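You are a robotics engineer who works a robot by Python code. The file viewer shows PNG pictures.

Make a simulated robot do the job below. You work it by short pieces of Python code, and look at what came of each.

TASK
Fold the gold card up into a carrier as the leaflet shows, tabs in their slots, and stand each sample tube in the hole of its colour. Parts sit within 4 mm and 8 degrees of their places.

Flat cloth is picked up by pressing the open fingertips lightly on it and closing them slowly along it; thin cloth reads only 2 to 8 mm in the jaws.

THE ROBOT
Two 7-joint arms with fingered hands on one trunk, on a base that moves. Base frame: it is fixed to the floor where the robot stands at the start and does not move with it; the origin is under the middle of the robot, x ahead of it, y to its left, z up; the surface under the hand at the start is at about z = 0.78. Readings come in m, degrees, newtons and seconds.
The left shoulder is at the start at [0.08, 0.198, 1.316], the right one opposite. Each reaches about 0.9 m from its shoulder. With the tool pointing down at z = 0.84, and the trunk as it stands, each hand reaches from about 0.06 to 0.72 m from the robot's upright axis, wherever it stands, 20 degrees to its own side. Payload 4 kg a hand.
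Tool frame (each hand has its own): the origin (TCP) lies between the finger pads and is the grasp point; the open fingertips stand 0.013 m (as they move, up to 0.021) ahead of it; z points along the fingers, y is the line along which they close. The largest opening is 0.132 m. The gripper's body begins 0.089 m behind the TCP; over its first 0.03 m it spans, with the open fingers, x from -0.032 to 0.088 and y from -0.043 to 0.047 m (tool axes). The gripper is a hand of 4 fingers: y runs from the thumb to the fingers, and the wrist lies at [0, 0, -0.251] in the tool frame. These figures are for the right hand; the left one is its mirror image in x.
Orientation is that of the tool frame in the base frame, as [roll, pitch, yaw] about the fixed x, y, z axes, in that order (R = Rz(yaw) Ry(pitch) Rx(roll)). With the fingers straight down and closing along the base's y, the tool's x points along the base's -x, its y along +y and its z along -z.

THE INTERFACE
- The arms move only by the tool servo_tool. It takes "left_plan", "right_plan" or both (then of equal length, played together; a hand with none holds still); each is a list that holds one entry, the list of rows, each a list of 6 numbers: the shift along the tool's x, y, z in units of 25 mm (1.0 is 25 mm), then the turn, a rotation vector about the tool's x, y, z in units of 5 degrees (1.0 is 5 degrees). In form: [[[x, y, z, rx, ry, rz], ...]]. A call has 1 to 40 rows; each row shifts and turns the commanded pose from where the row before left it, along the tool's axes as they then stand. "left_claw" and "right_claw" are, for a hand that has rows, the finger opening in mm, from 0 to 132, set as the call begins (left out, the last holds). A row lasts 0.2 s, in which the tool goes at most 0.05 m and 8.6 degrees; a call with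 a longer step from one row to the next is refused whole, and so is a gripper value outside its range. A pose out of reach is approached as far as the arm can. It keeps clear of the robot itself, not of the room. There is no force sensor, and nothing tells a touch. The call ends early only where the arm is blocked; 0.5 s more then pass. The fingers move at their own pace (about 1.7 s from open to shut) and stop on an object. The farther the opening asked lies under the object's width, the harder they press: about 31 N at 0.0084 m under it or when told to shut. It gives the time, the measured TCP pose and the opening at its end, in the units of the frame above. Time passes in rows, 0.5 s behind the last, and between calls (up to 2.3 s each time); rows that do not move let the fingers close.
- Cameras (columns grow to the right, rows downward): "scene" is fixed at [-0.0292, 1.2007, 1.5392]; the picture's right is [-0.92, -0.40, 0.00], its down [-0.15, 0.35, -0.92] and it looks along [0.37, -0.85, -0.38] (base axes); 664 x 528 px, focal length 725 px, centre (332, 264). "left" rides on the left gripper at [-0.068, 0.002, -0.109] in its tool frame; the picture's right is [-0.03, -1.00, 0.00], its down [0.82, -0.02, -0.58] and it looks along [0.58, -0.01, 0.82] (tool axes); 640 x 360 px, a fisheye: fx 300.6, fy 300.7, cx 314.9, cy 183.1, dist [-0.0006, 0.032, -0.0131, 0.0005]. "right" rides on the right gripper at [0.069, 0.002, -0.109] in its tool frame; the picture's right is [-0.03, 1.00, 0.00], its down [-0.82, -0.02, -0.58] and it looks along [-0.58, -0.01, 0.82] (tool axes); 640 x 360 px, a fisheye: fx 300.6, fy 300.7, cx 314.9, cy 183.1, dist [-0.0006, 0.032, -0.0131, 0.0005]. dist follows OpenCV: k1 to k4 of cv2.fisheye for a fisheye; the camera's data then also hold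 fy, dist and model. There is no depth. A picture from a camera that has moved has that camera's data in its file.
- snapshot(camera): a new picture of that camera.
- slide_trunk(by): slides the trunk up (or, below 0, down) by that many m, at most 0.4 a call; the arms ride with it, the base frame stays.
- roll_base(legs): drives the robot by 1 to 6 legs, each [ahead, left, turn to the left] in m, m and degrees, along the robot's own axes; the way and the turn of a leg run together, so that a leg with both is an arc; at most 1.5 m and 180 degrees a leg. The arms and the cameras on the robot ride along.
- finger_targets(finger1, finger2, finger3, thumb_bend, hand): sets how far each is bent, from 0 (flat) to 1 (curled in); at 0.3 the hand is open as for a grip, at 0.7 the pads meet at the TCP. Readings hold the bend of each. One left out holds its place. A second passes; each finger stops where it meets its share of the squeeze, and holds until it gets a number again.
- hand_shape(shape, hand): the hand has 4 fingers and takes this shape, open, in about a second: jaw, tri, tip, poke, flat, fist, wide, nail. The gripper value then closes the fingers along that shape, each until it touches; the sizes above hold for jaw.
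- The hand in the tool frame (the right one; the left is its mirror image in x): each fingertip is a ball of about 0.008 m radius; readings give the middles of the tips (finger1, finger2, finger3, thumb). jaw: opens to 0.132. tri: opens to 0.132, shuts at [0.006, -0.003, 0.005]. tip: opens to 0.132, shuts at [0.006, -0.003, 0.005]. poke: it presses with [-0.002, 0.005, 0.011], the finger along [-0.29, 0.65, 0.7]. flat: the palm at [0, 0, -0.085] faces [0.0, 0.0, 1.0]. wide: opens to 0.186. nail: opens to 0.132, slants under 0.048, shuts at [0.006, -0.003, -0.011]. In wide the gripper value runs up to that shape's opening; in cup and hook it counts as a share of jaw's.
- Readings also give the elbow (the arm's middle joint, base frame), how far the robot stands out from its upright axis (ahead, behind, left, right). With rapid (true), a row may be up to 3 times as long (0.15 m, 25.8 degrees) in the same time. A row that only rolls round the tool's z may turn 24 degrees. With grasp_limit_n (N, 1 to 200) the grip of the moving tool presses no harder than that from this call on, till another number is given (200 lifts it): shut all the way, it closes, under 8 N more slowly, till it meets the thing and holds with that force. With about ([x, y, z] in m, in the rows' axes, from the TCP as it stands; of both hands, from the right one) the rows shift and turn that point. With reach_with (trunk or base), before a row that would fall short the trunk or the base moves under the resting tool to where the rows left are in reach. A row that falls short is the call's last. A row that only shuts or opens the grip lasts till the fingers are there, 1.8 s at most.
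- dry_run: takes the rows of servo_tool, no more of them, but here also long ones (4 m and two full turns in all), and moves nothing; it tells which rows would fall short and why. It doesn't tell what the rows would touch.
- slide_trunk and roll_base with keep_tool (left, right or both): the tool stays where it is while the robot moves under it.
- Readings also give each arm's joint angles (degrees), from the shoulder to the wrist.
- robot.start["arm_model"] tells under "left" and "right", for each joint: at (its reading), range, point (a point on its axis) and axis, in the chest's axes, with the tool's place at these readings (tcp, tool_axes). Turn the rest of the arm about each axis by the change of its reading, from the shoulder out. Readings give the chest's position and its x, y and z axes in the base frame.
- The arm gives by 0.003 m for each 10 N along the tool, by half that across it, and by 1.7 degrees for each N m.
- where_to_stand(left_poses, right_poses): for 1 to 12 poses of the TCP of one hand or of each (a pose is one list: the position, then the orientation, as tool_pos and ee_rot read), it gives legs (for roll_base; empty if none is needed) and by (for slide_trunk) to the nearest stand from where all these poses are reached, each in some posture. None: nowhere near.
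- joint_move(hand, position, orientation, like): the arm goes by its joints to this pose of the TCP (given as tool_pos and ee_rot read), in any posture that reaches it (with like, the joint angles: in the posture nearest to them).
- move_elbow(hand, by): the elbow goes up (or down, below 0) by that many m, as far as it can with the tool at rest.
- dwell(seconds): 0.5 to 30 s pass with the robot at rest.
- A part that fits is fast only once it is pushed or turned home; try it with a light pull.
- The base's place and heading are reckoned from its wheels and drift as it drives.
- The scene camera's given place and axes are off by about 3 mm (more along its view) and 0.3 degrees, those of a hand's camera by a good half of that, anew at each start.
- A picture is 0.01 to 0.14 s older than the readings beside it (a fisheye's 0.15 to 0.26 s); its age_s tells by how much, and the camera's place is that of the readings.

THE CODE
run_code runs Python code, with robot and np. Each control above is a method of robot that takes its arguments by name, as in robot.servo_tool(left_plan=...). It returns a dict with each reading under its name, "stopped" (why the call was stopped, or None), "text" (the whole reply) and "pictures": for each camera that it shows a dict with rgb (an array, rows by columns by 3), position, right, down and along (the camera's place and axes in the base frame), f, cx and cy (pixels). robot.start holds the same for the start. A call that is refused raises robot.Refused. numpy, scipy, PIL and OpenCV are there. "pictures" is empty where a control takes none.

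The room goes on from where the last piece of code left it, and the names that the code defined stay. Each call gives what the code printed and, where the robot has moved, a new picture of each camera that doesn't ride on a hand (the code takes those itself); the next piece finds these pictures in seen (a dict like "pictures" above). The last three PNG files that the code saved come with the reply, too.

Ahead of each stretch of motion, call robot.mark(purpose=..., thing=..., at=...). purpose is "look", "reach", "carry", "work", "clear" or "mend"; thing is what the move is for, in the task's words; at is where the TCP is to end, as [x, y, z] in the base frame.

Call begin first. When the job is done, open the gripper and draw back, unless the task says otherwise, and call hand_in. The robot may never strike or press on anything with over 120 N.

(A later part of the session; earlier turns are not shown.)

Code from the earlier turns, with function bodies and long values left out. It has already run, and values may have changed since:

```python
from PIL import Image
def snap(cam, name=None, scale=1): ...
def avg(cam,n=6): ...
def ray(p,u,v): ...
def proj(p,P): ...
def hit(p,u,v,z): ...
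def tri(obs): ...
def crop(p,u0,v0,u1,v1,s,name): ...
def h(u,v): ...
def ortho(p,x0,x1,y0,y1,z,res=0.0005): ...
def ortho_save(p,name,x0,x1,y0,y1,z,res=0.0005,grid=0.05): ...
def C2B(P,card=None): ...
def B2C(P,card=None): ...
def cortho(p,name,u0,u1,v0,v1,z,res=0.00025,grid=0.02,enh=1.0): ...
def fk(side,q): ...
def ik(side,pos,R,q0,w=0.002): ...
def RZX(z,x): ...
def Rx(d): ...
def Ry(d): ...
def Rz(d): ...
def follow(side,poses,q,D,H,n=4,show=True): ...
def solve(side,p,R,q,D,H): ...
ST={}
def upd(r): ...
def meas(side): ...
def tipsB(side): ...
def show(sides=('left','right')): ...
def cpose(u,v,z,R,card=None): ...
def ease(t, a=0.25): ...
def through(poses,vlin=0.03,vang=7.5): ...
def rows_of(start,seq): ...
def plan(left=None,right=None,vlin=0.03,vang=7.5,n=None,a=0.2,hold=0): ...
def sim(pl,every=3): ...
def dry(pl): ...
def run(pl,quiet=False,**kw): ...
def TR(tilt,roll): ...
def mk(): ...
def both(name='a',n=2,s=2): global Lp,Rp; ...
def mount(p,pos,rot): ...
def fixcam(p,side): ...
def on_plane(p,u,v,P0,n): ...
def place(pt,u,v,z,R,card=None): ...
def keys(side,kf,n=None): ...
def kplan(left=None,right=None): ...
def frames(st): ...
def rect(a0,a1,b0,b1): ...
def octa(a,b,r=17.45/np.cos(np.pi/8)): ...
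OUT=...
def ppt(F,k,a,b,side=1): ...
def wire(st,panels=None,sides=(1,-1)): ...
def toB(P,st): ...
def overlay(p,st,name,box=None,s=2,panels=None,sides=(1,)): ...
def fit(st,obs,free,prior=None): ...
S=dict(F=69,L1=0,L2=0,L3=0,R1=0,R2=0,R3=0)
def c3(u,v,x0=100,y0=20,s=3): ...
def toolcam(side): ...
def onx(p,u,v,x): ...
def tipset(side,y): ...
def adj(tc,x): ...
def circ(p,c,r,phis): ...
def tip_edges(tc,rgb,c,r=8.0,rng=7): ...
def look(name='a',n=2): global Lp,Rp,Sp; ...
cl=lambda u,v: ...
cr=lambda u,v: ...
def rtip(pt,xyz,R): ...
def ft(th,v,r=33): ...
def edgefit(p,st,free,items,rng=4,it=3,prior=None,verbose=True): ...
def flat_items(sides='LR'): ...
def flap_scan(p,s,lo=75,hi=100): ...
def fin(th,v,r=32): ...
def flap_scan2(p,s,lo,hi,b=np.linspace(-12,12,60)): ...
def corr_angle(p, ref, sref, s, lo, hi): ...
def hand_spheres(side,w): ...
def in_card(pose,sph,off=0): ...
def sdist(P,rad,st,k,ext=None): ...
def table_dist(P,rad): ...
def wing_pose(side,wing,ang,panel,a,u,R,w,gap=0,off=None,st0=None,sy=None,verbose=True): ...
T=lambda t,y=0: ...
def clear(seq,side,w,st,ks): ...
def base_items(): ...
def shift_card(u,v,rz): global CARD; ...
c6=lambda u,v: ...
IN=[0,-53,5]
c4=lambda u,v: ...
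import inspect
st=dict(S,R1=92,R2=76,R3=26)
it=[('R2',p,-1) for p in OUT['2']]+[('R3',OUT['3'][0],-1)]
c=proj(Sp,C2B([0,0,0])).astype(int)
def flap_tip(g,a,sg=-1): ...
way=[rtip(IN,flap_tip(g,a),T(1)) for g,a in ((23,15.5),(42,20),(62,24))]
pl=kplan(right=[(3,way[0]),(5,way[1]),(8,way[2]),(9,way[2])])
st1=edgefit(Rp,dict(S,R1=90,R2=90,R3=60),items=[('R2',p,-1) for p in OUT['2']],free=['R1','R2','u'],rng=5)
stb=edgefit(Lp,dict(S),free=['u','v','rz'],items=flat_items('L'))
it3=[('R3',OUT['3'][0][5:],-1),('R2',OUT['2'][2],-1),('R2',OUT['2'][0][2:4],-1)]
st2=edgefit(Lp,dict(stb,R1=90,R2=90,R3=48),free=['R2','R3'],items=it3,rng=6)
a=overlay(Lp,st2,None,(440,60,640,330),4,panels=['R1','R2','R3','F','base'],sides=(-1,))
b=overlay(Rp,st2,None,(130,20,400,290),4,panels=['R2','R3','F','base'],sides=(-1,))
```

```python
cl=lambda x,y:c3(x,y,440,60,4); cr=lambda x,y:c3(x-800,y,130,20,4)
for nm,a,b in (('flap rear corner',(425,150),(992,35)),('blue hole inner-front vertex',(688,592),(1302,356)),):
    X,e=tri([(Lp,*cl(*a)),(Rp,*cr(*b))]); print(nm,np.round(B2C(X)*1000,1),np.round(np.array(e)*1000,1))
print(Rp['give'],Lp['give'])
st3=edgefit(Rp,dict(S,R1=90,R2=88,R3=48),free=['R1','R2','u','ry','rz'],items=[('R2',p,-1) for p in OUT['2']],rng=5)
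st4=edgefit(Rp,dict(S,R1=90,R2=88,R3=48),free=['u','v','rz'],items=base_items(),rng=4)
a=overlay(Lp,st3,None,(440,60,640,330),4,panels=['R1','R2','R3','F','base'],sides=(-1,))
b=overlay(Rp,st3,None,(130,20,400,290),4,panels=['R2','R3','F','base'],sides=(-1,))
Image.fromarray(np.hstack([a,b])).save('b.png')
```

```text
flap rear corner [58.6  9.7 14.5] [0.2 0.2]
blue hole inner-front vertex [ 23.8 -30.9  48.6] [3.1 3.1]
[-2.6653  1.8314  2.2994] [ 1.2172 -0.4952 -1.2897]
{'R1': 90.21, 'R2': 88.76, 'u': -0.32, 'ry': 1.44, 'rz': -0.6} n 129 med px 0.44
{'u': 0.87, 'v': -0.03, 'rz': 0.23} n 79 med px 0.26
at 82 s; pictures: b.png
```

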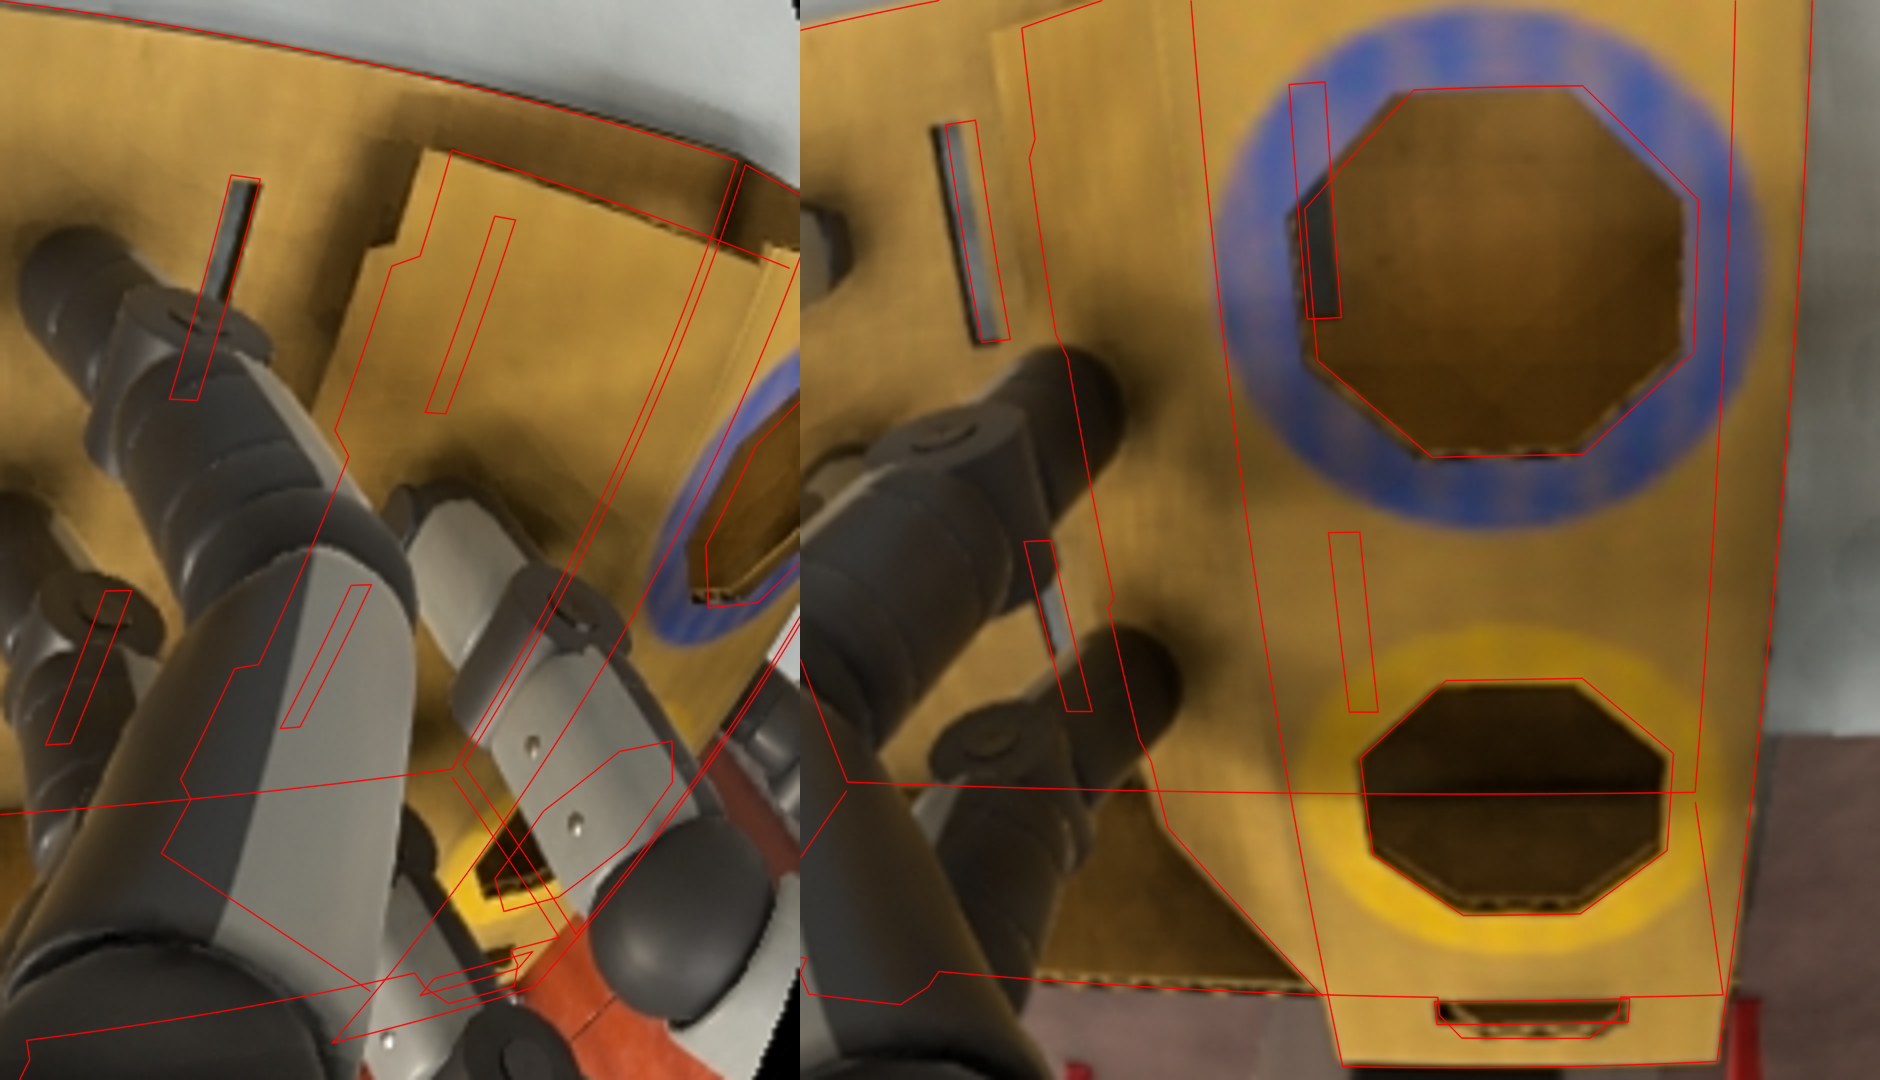

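```python
pts=[(-2,-2.5,27.0),(-2,-4.5,21.5),(-2,-9.5,17.5),(-2,-14.0,15.5)]
way=[rtip(IN,p,T(1)) for p in pts]
robot.mark(purpose='work',thing='right inner flap of the card',at=[float(x) for x in way[-1][0]])
pl=kplan(right=[(1,way[0]),(3,way[1]),(5,way[2]),(8,way[3]),(9,way[3])])
run(pl)
look()
def rfit(g=85):
    st4=edgefit(Rp,dict(S,R1=90,R2=88,R3=g),free=['u','v','rz'],items=base_items(),rng=4)
    st3=edgefit(Rp,st4,free=['R1','R2','ry'],items=[('R2',p,-1) for p in OUT['2']],rng=5); st3['ry']=0
    a=overlay(Lp,st3,None,(440,60,640,330),4,panels=['R3','base'],sides=(-1,))
    b=overlay(Rp,st3,None,(130,20,400,290),4,panels=['R2'],sides=(-1,))
    Image.fromarray(np.hstack([a,b])).save('b.png')
    crop(Sp,c[0]-90,c[1]-90,c[0]+90,c[1]+60,6,'s')
rfit()
```

```text
t 84.5 stopped None robot [-0.1587, -0.0603, -11.1] chest [-0.1595, -0.0589, 1.2908]
right card mm [ -0.1 -61.5  26. ] rot [-179.1, -1.4, -9.4] w 0.0875 q [-15.9, 1.0, 49.8, 48.2, 139.3, 120.5, -117.0]
    tips [[18.7, -107.3, 19.7], [-17.8, -107.6, 20.6], [-18.0, -5.8, 22.4], [17.1, -6.0, 22.4]]
right meas-cmd mm [1.4 6.  3.6] deg [ 0.9 -0.4  0.2]
{'u': 0.95, 'v': 0.68, 'rz': 0.52} n 73 med px 0.32
{'R1': 88.79, 'R2': 86.77, 'ry': -0.96} n 89 med px 0.75
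at 84 s; pictures: scene, a.png, b.png, s.png
```

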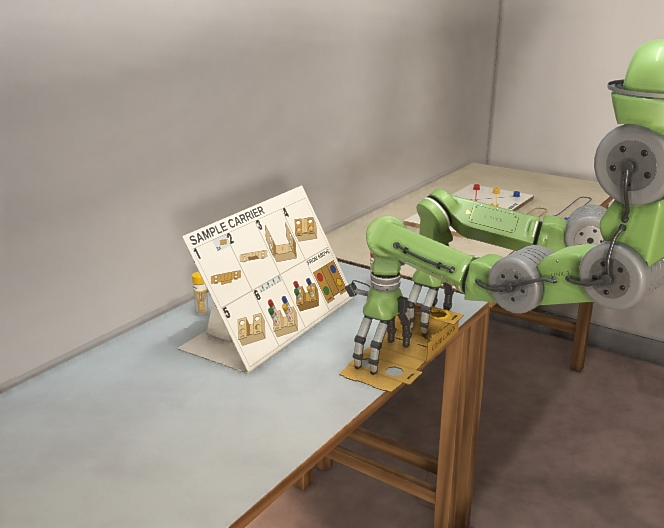

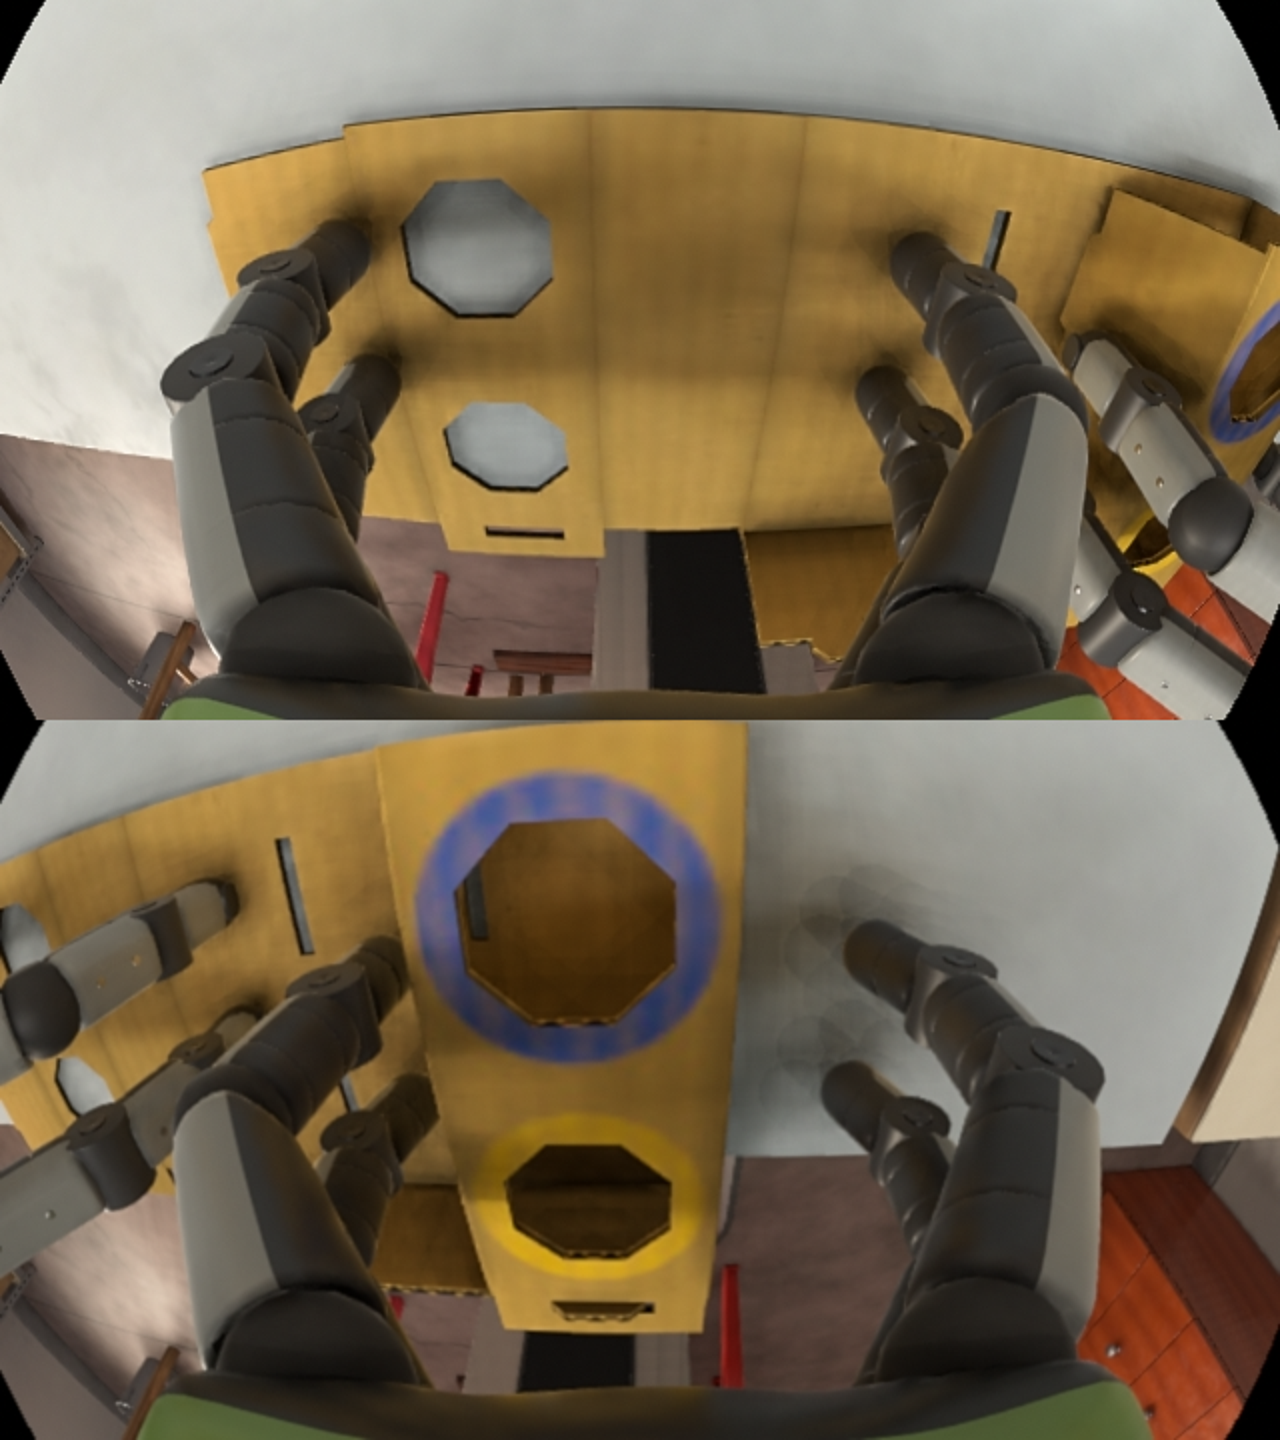

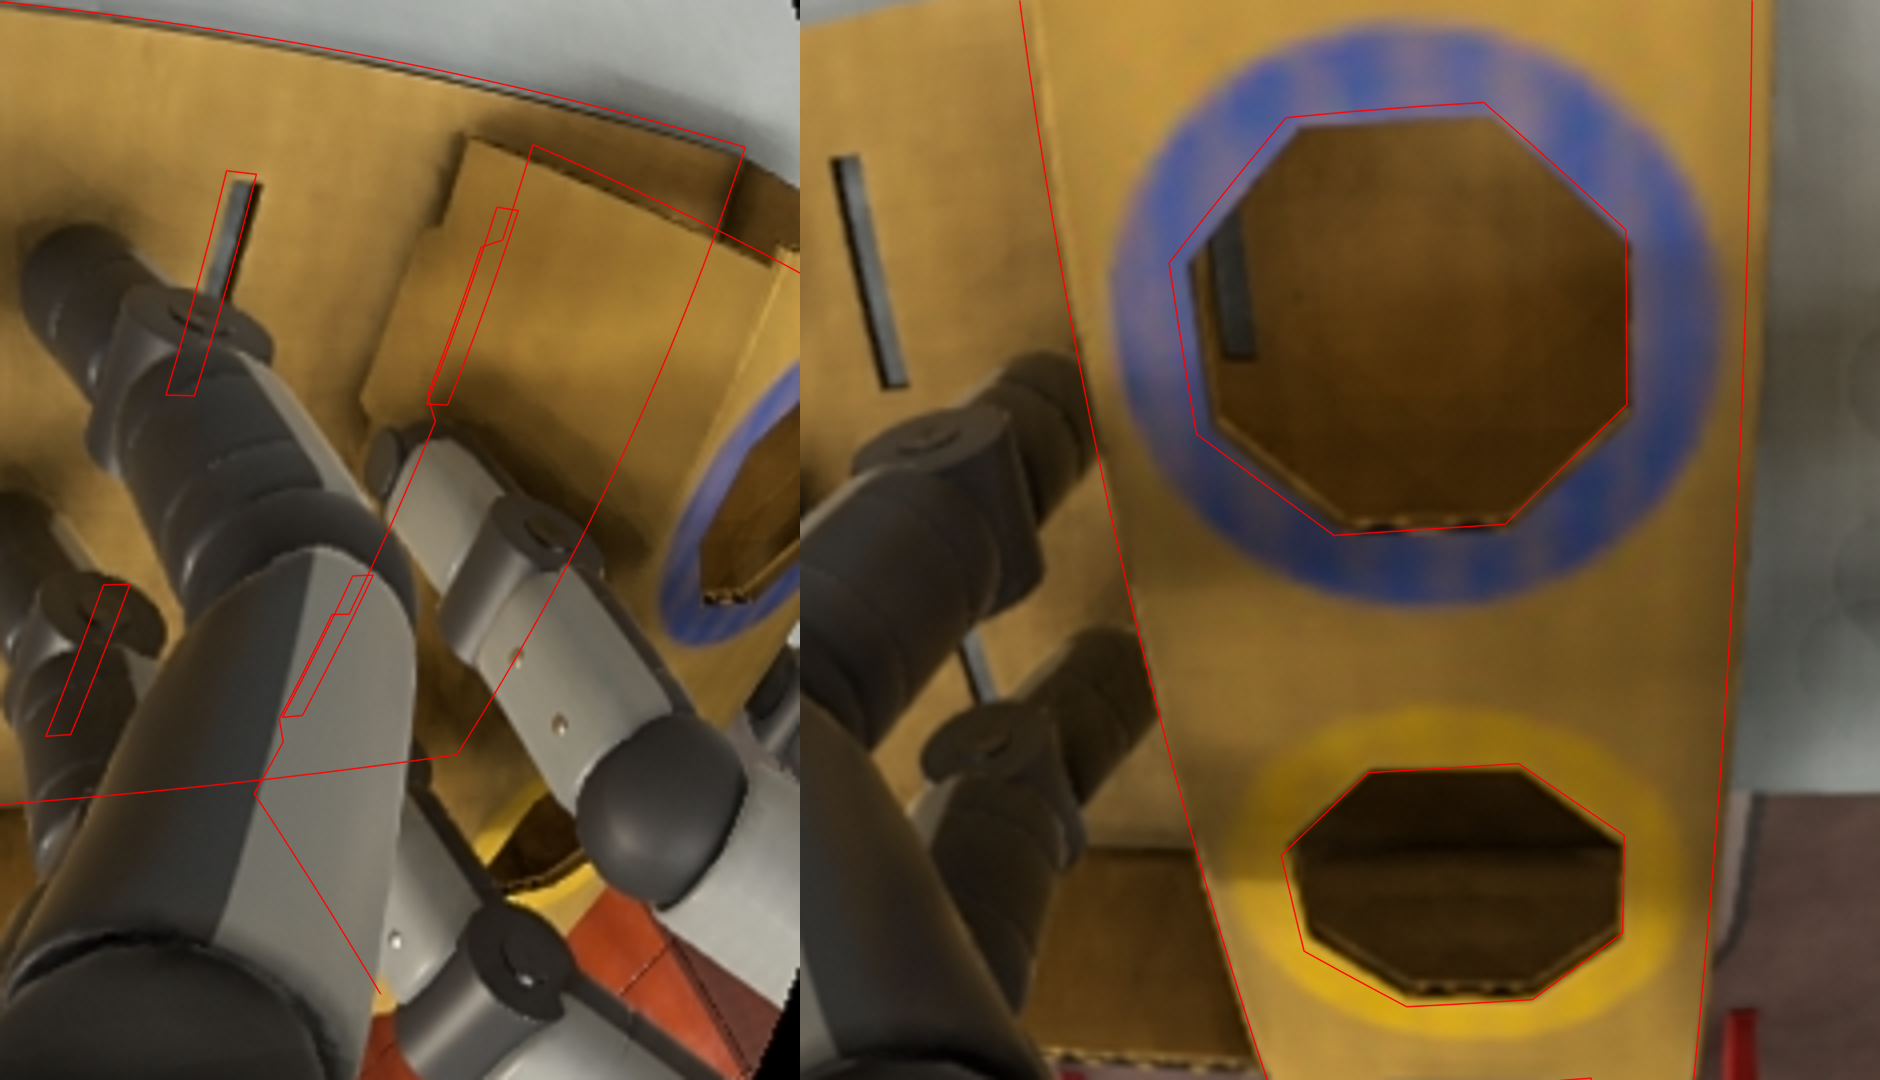

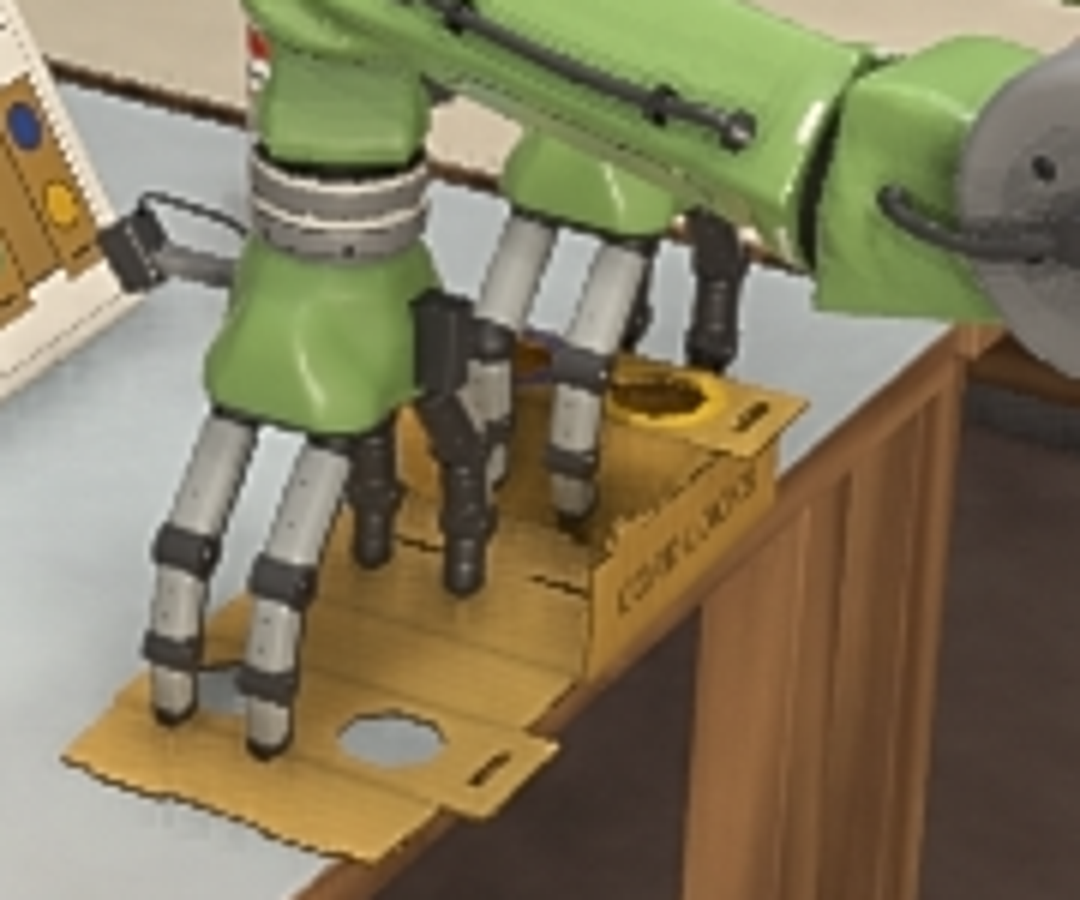

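```python
pts=[(-2,-14.5,19.0),(-2,-17.0,19.5)]
way=[rtip(IN,p,T(1)) for p in pts]
pl=kplan(right=[(2,way[0]),(5,way[1]),(6,way[1])])
run(pl)
look(); rfit(88)
```

```text
t 86.2 stopped None robot [-0.1587, -0.0603, -11.1] chest [-0.1575, -0.0596, 1.291]
right card mm [ -0.5 -66.9  27.9] rot [-179.8, -1.3, -9.5] w 0.0819 q [-15.8, 0.6, 50.4, 48.3, 138.3, 121.2, -117.4]
    tips [[17.9, -107.9, 23.7], [-18.0, -107.9, 22.4], [-18.4, -15.8, 22.9], [18.3, -16.6, 23.1]]
right meas-cmd mm [1.  3.6 1.5] deg [ 0.2 -0.3  0.1]
{'u': 0.95, 'v': -1.13, 'rz': 0.0} n 61 med px 0.25
{'R1': 88.16, 'R2': 84.62, 'ry': -0.34} n 102 med px 0.61
at 86 s; pictures: scene, a.png, b.png, s.png
```

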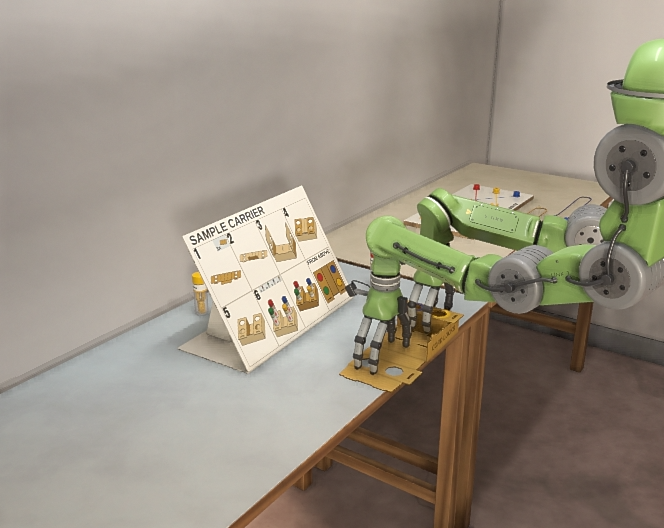

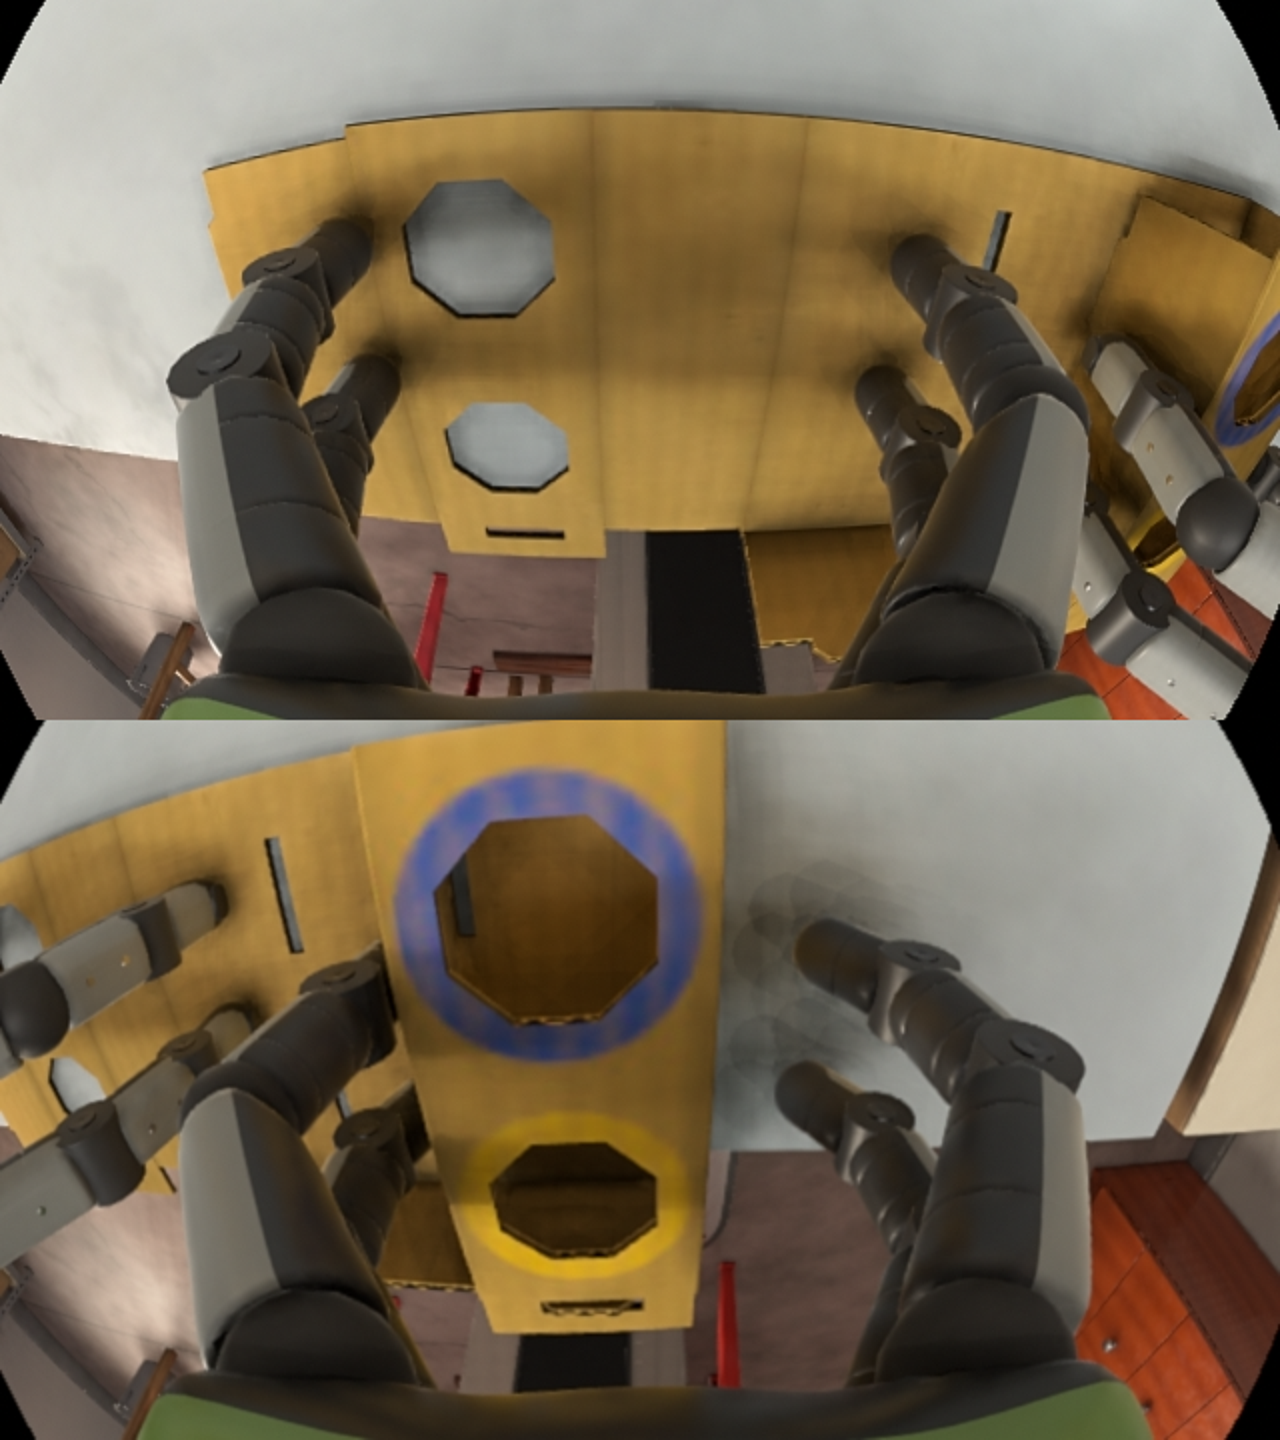

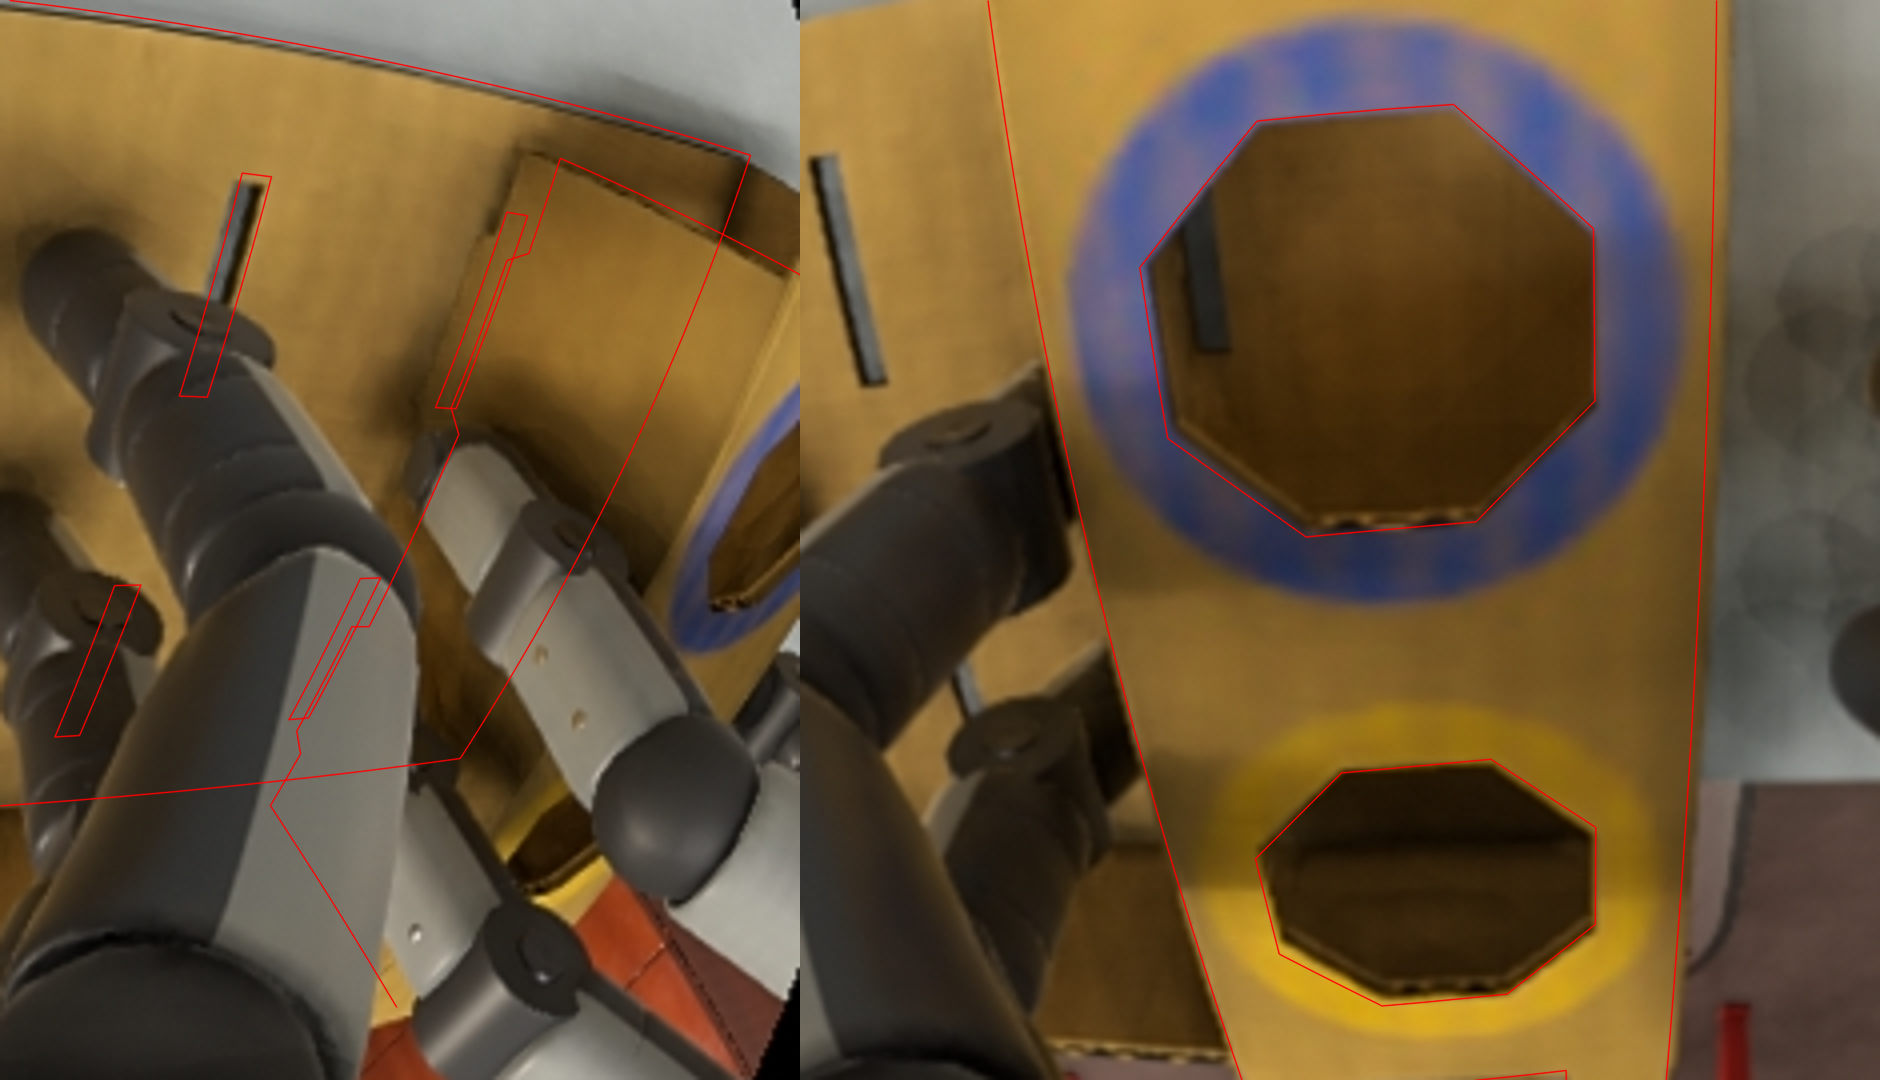

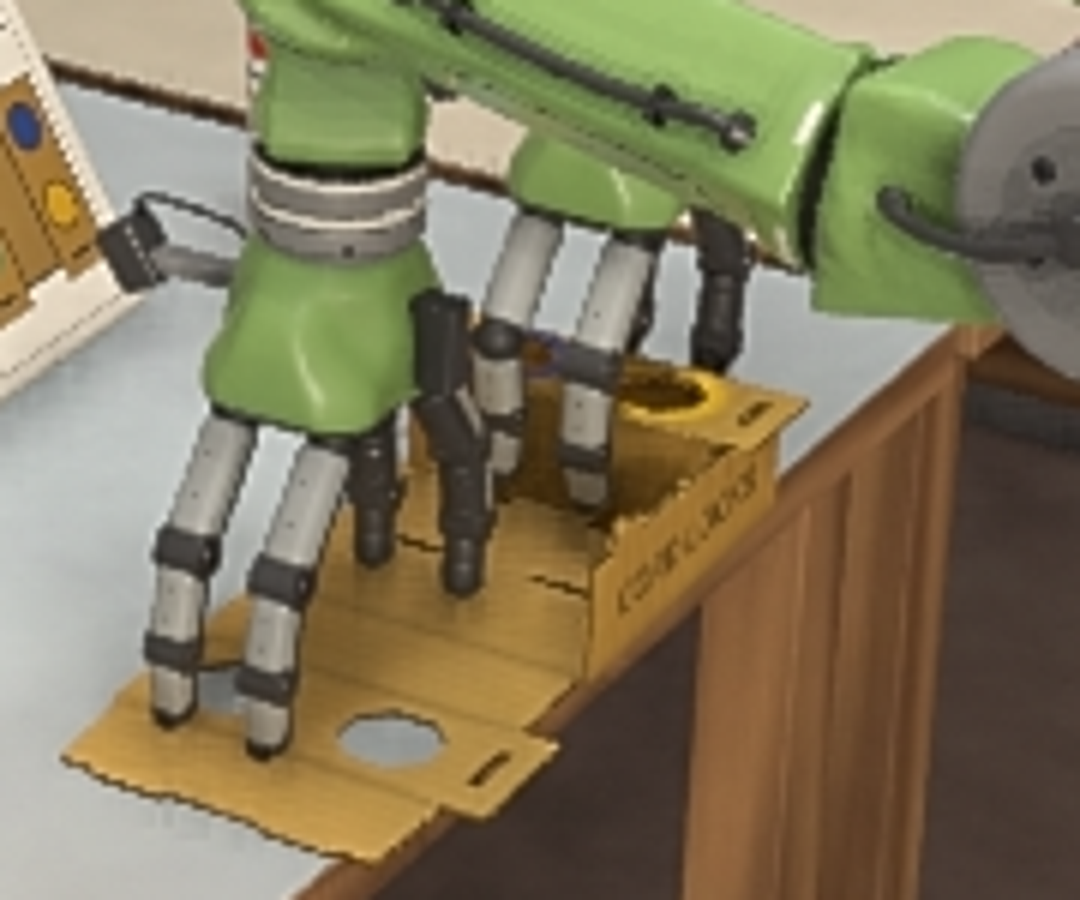

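```python
Lp=fixcam(avg('left',8),'left'); Rp=fixcam(avg('right',8),'right')
a=cortho(Lp,None,-0.02,0.075,-0.045,0.045,0.00265,res=0.00012,grid=0.01,enh=1.3)
b=cortho(Rp,None,-0.02,0.075,-0.045,0.045,0.00265,res=0.00012,grid=0.01,enh=1.0)
Image.fromarray(np.hstack([a,b])).save('b.png')
print(ST['right_fingertips'],{k:v for k,v in ST.items() if 'right' in k and 'bend' in k})
```

```text
[[0.0183, 0.0411, 0.0045], [-0.0177, 0.041, 0.005], [-0.0179, -0.0511, 0.0048], [0.0188, -0.0502, 0.0054]] {'right_bend': [0.5, 0.5, 0.44, 0.43]}
at 86 s; pictures: b.png
```

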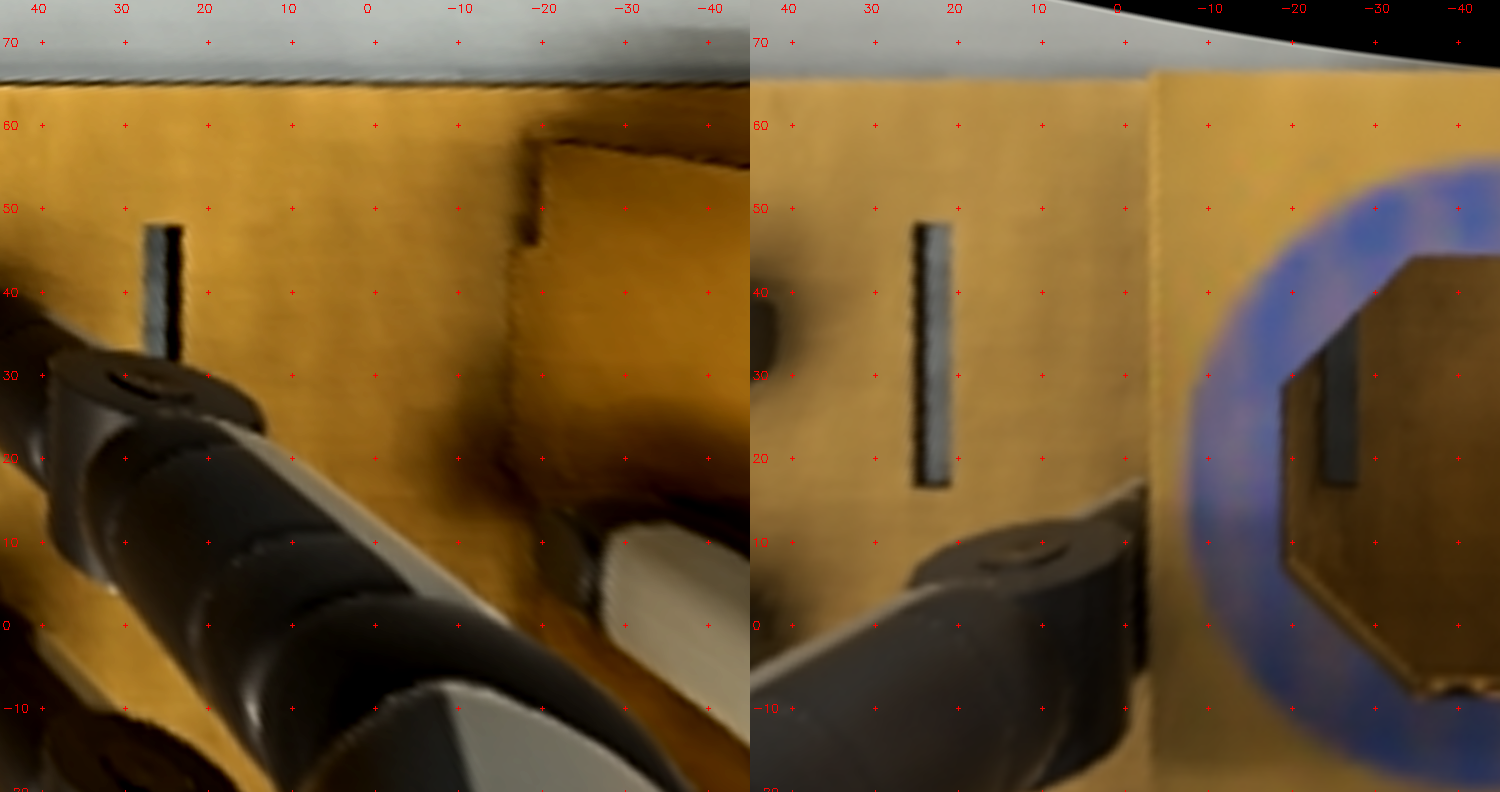

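```python
way=[rtip(IN,(-2,-20.7,18.8),T(1))]
pl=kplan(right=[(3,way[0]),(4,way[0])])
run(pl)
def tabs():
    global Lp,Rp,Sp
    Lp=fixcam(avg('left',6),'left'); Rp=fixcam(avg('right',6),'right'); Sp=avg('scene',4)
    a=cortho(Lp,None,-0.02,0.075,-0.045,0.045,0.00265,res=0.00012,grid=0.01,enh=1.3)
    b=cortho(Rp,None,-0.02,0.075,-0.045,0.045,0.00265,res=0.00012,grid=0.01,enh=1.0)
    Image.fromarray(np.hstack([a,b])).save('b.png')
    st4=edgefit(Rp,dict(S,R1=90,R2=88,R3=90),free=['u','v','rz'],items=base_items(),rng=4)
    st3=edgefit(Rp,st4,free=['R1','R2','ry'],items=[('R2',p,-1) for p in OUT['2']],rng=5)
    crop(Sp,c[0]-40,c[1]-60,c[0]+60,c[1]+40,9,'s')
tabs()
```

```text
t 87.7 stopped None robot [-0.1587, -0.0603, -11.1] chest [-0.1582, -0.0606, 1.2913]
right card mm [ -0.4 -72.7  26.1] rot [180.0, -1.2, -9.4] w 0.0904 q [-15.3, 0.4, 50.6, 48.2, 138.1, 121.3, -118.1]
    tips [[18.1, -124.5, 21.9], [-18.1, -123.0, 19.5], [-18.6, -16.8, 21.3], [18.5, -16.7, 21.8]]
right meas-cmd mm [1.  1.5 0.4] deg [ 0.  -0.2  0.2]
{'u': 1.15, 'v': -1.69, 'rz': 0.02} n 55 med px 0.20
{'R1': 88.85, 'R2': 86.59, 'ry': -0.27} n 112 med px 0.49
at 88 s; pictures: scene, b.png, s.png
```

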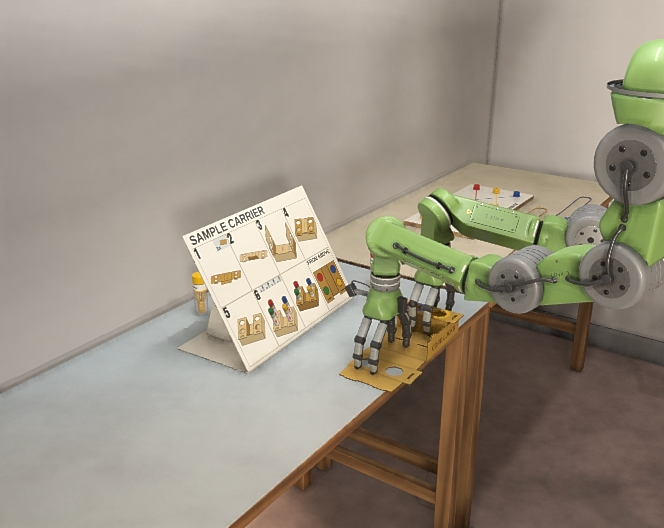

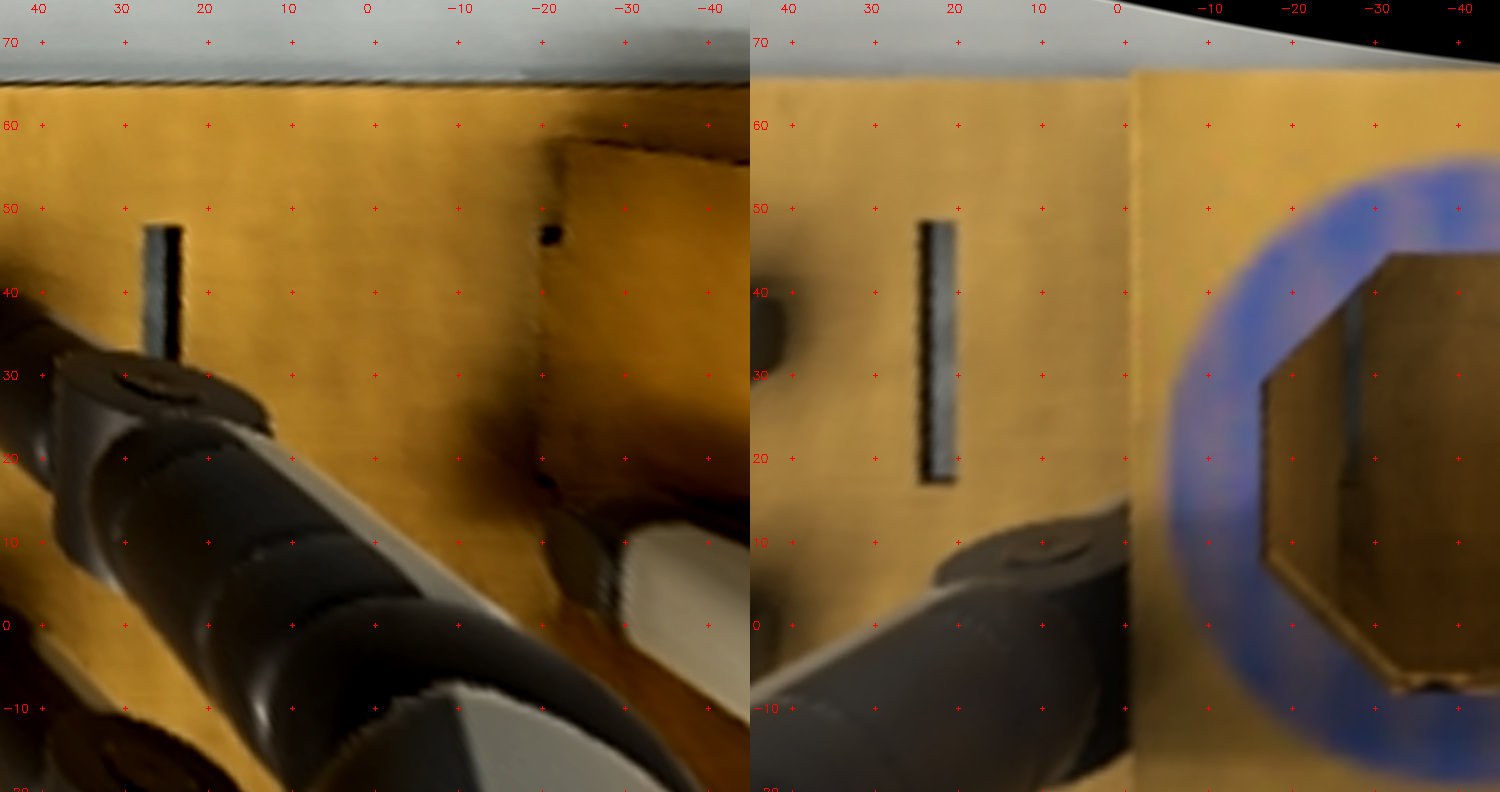

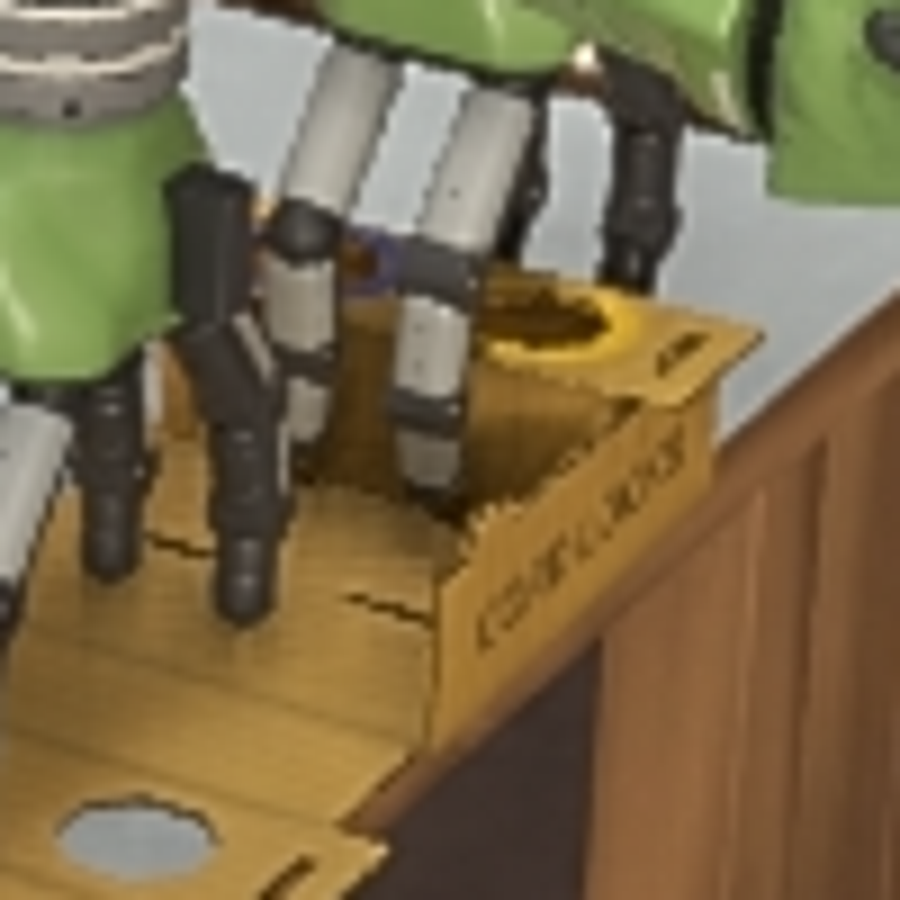

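```python
way=[rtip(IN,(-2,-21.3,14.5),T(1))]
pl=kplan(right=[(3,way[0]),(4,way[0])])
run(pl)
tabs()
```

```text
t 89.0 stopped None robot [-0.1587, -0.0604, -11.1] chest [-0.1585, -0.0604, 1.2913]
right card mm [ -0.8 -71.5  23.2] rot [-179.9, -1.3, -9.3] w 0.0903 q [-15.2, 0.5, 50.0, 48.2, 138.6, 120.4, -117.9]
    tips [[18.4, -122.7, 18.4], [-19.3, -120.8, 16.4], [-18.8, -14.6, 17.9], [18.0, -15.4, 19.0]]
right meas-cmd mm [0.7 3.3 1.8] deg [ 0.1 -0.3  0.3]
{'u': 0.78, 'v': -0.75, 'rz': 0.55} n 67 med px 0.31
{'R1': 90.17, 'R2': 85.75, 'ry': -1.13} n 91 med px 0.58
at 89 s; pictures: scene, b.png, s.png
```

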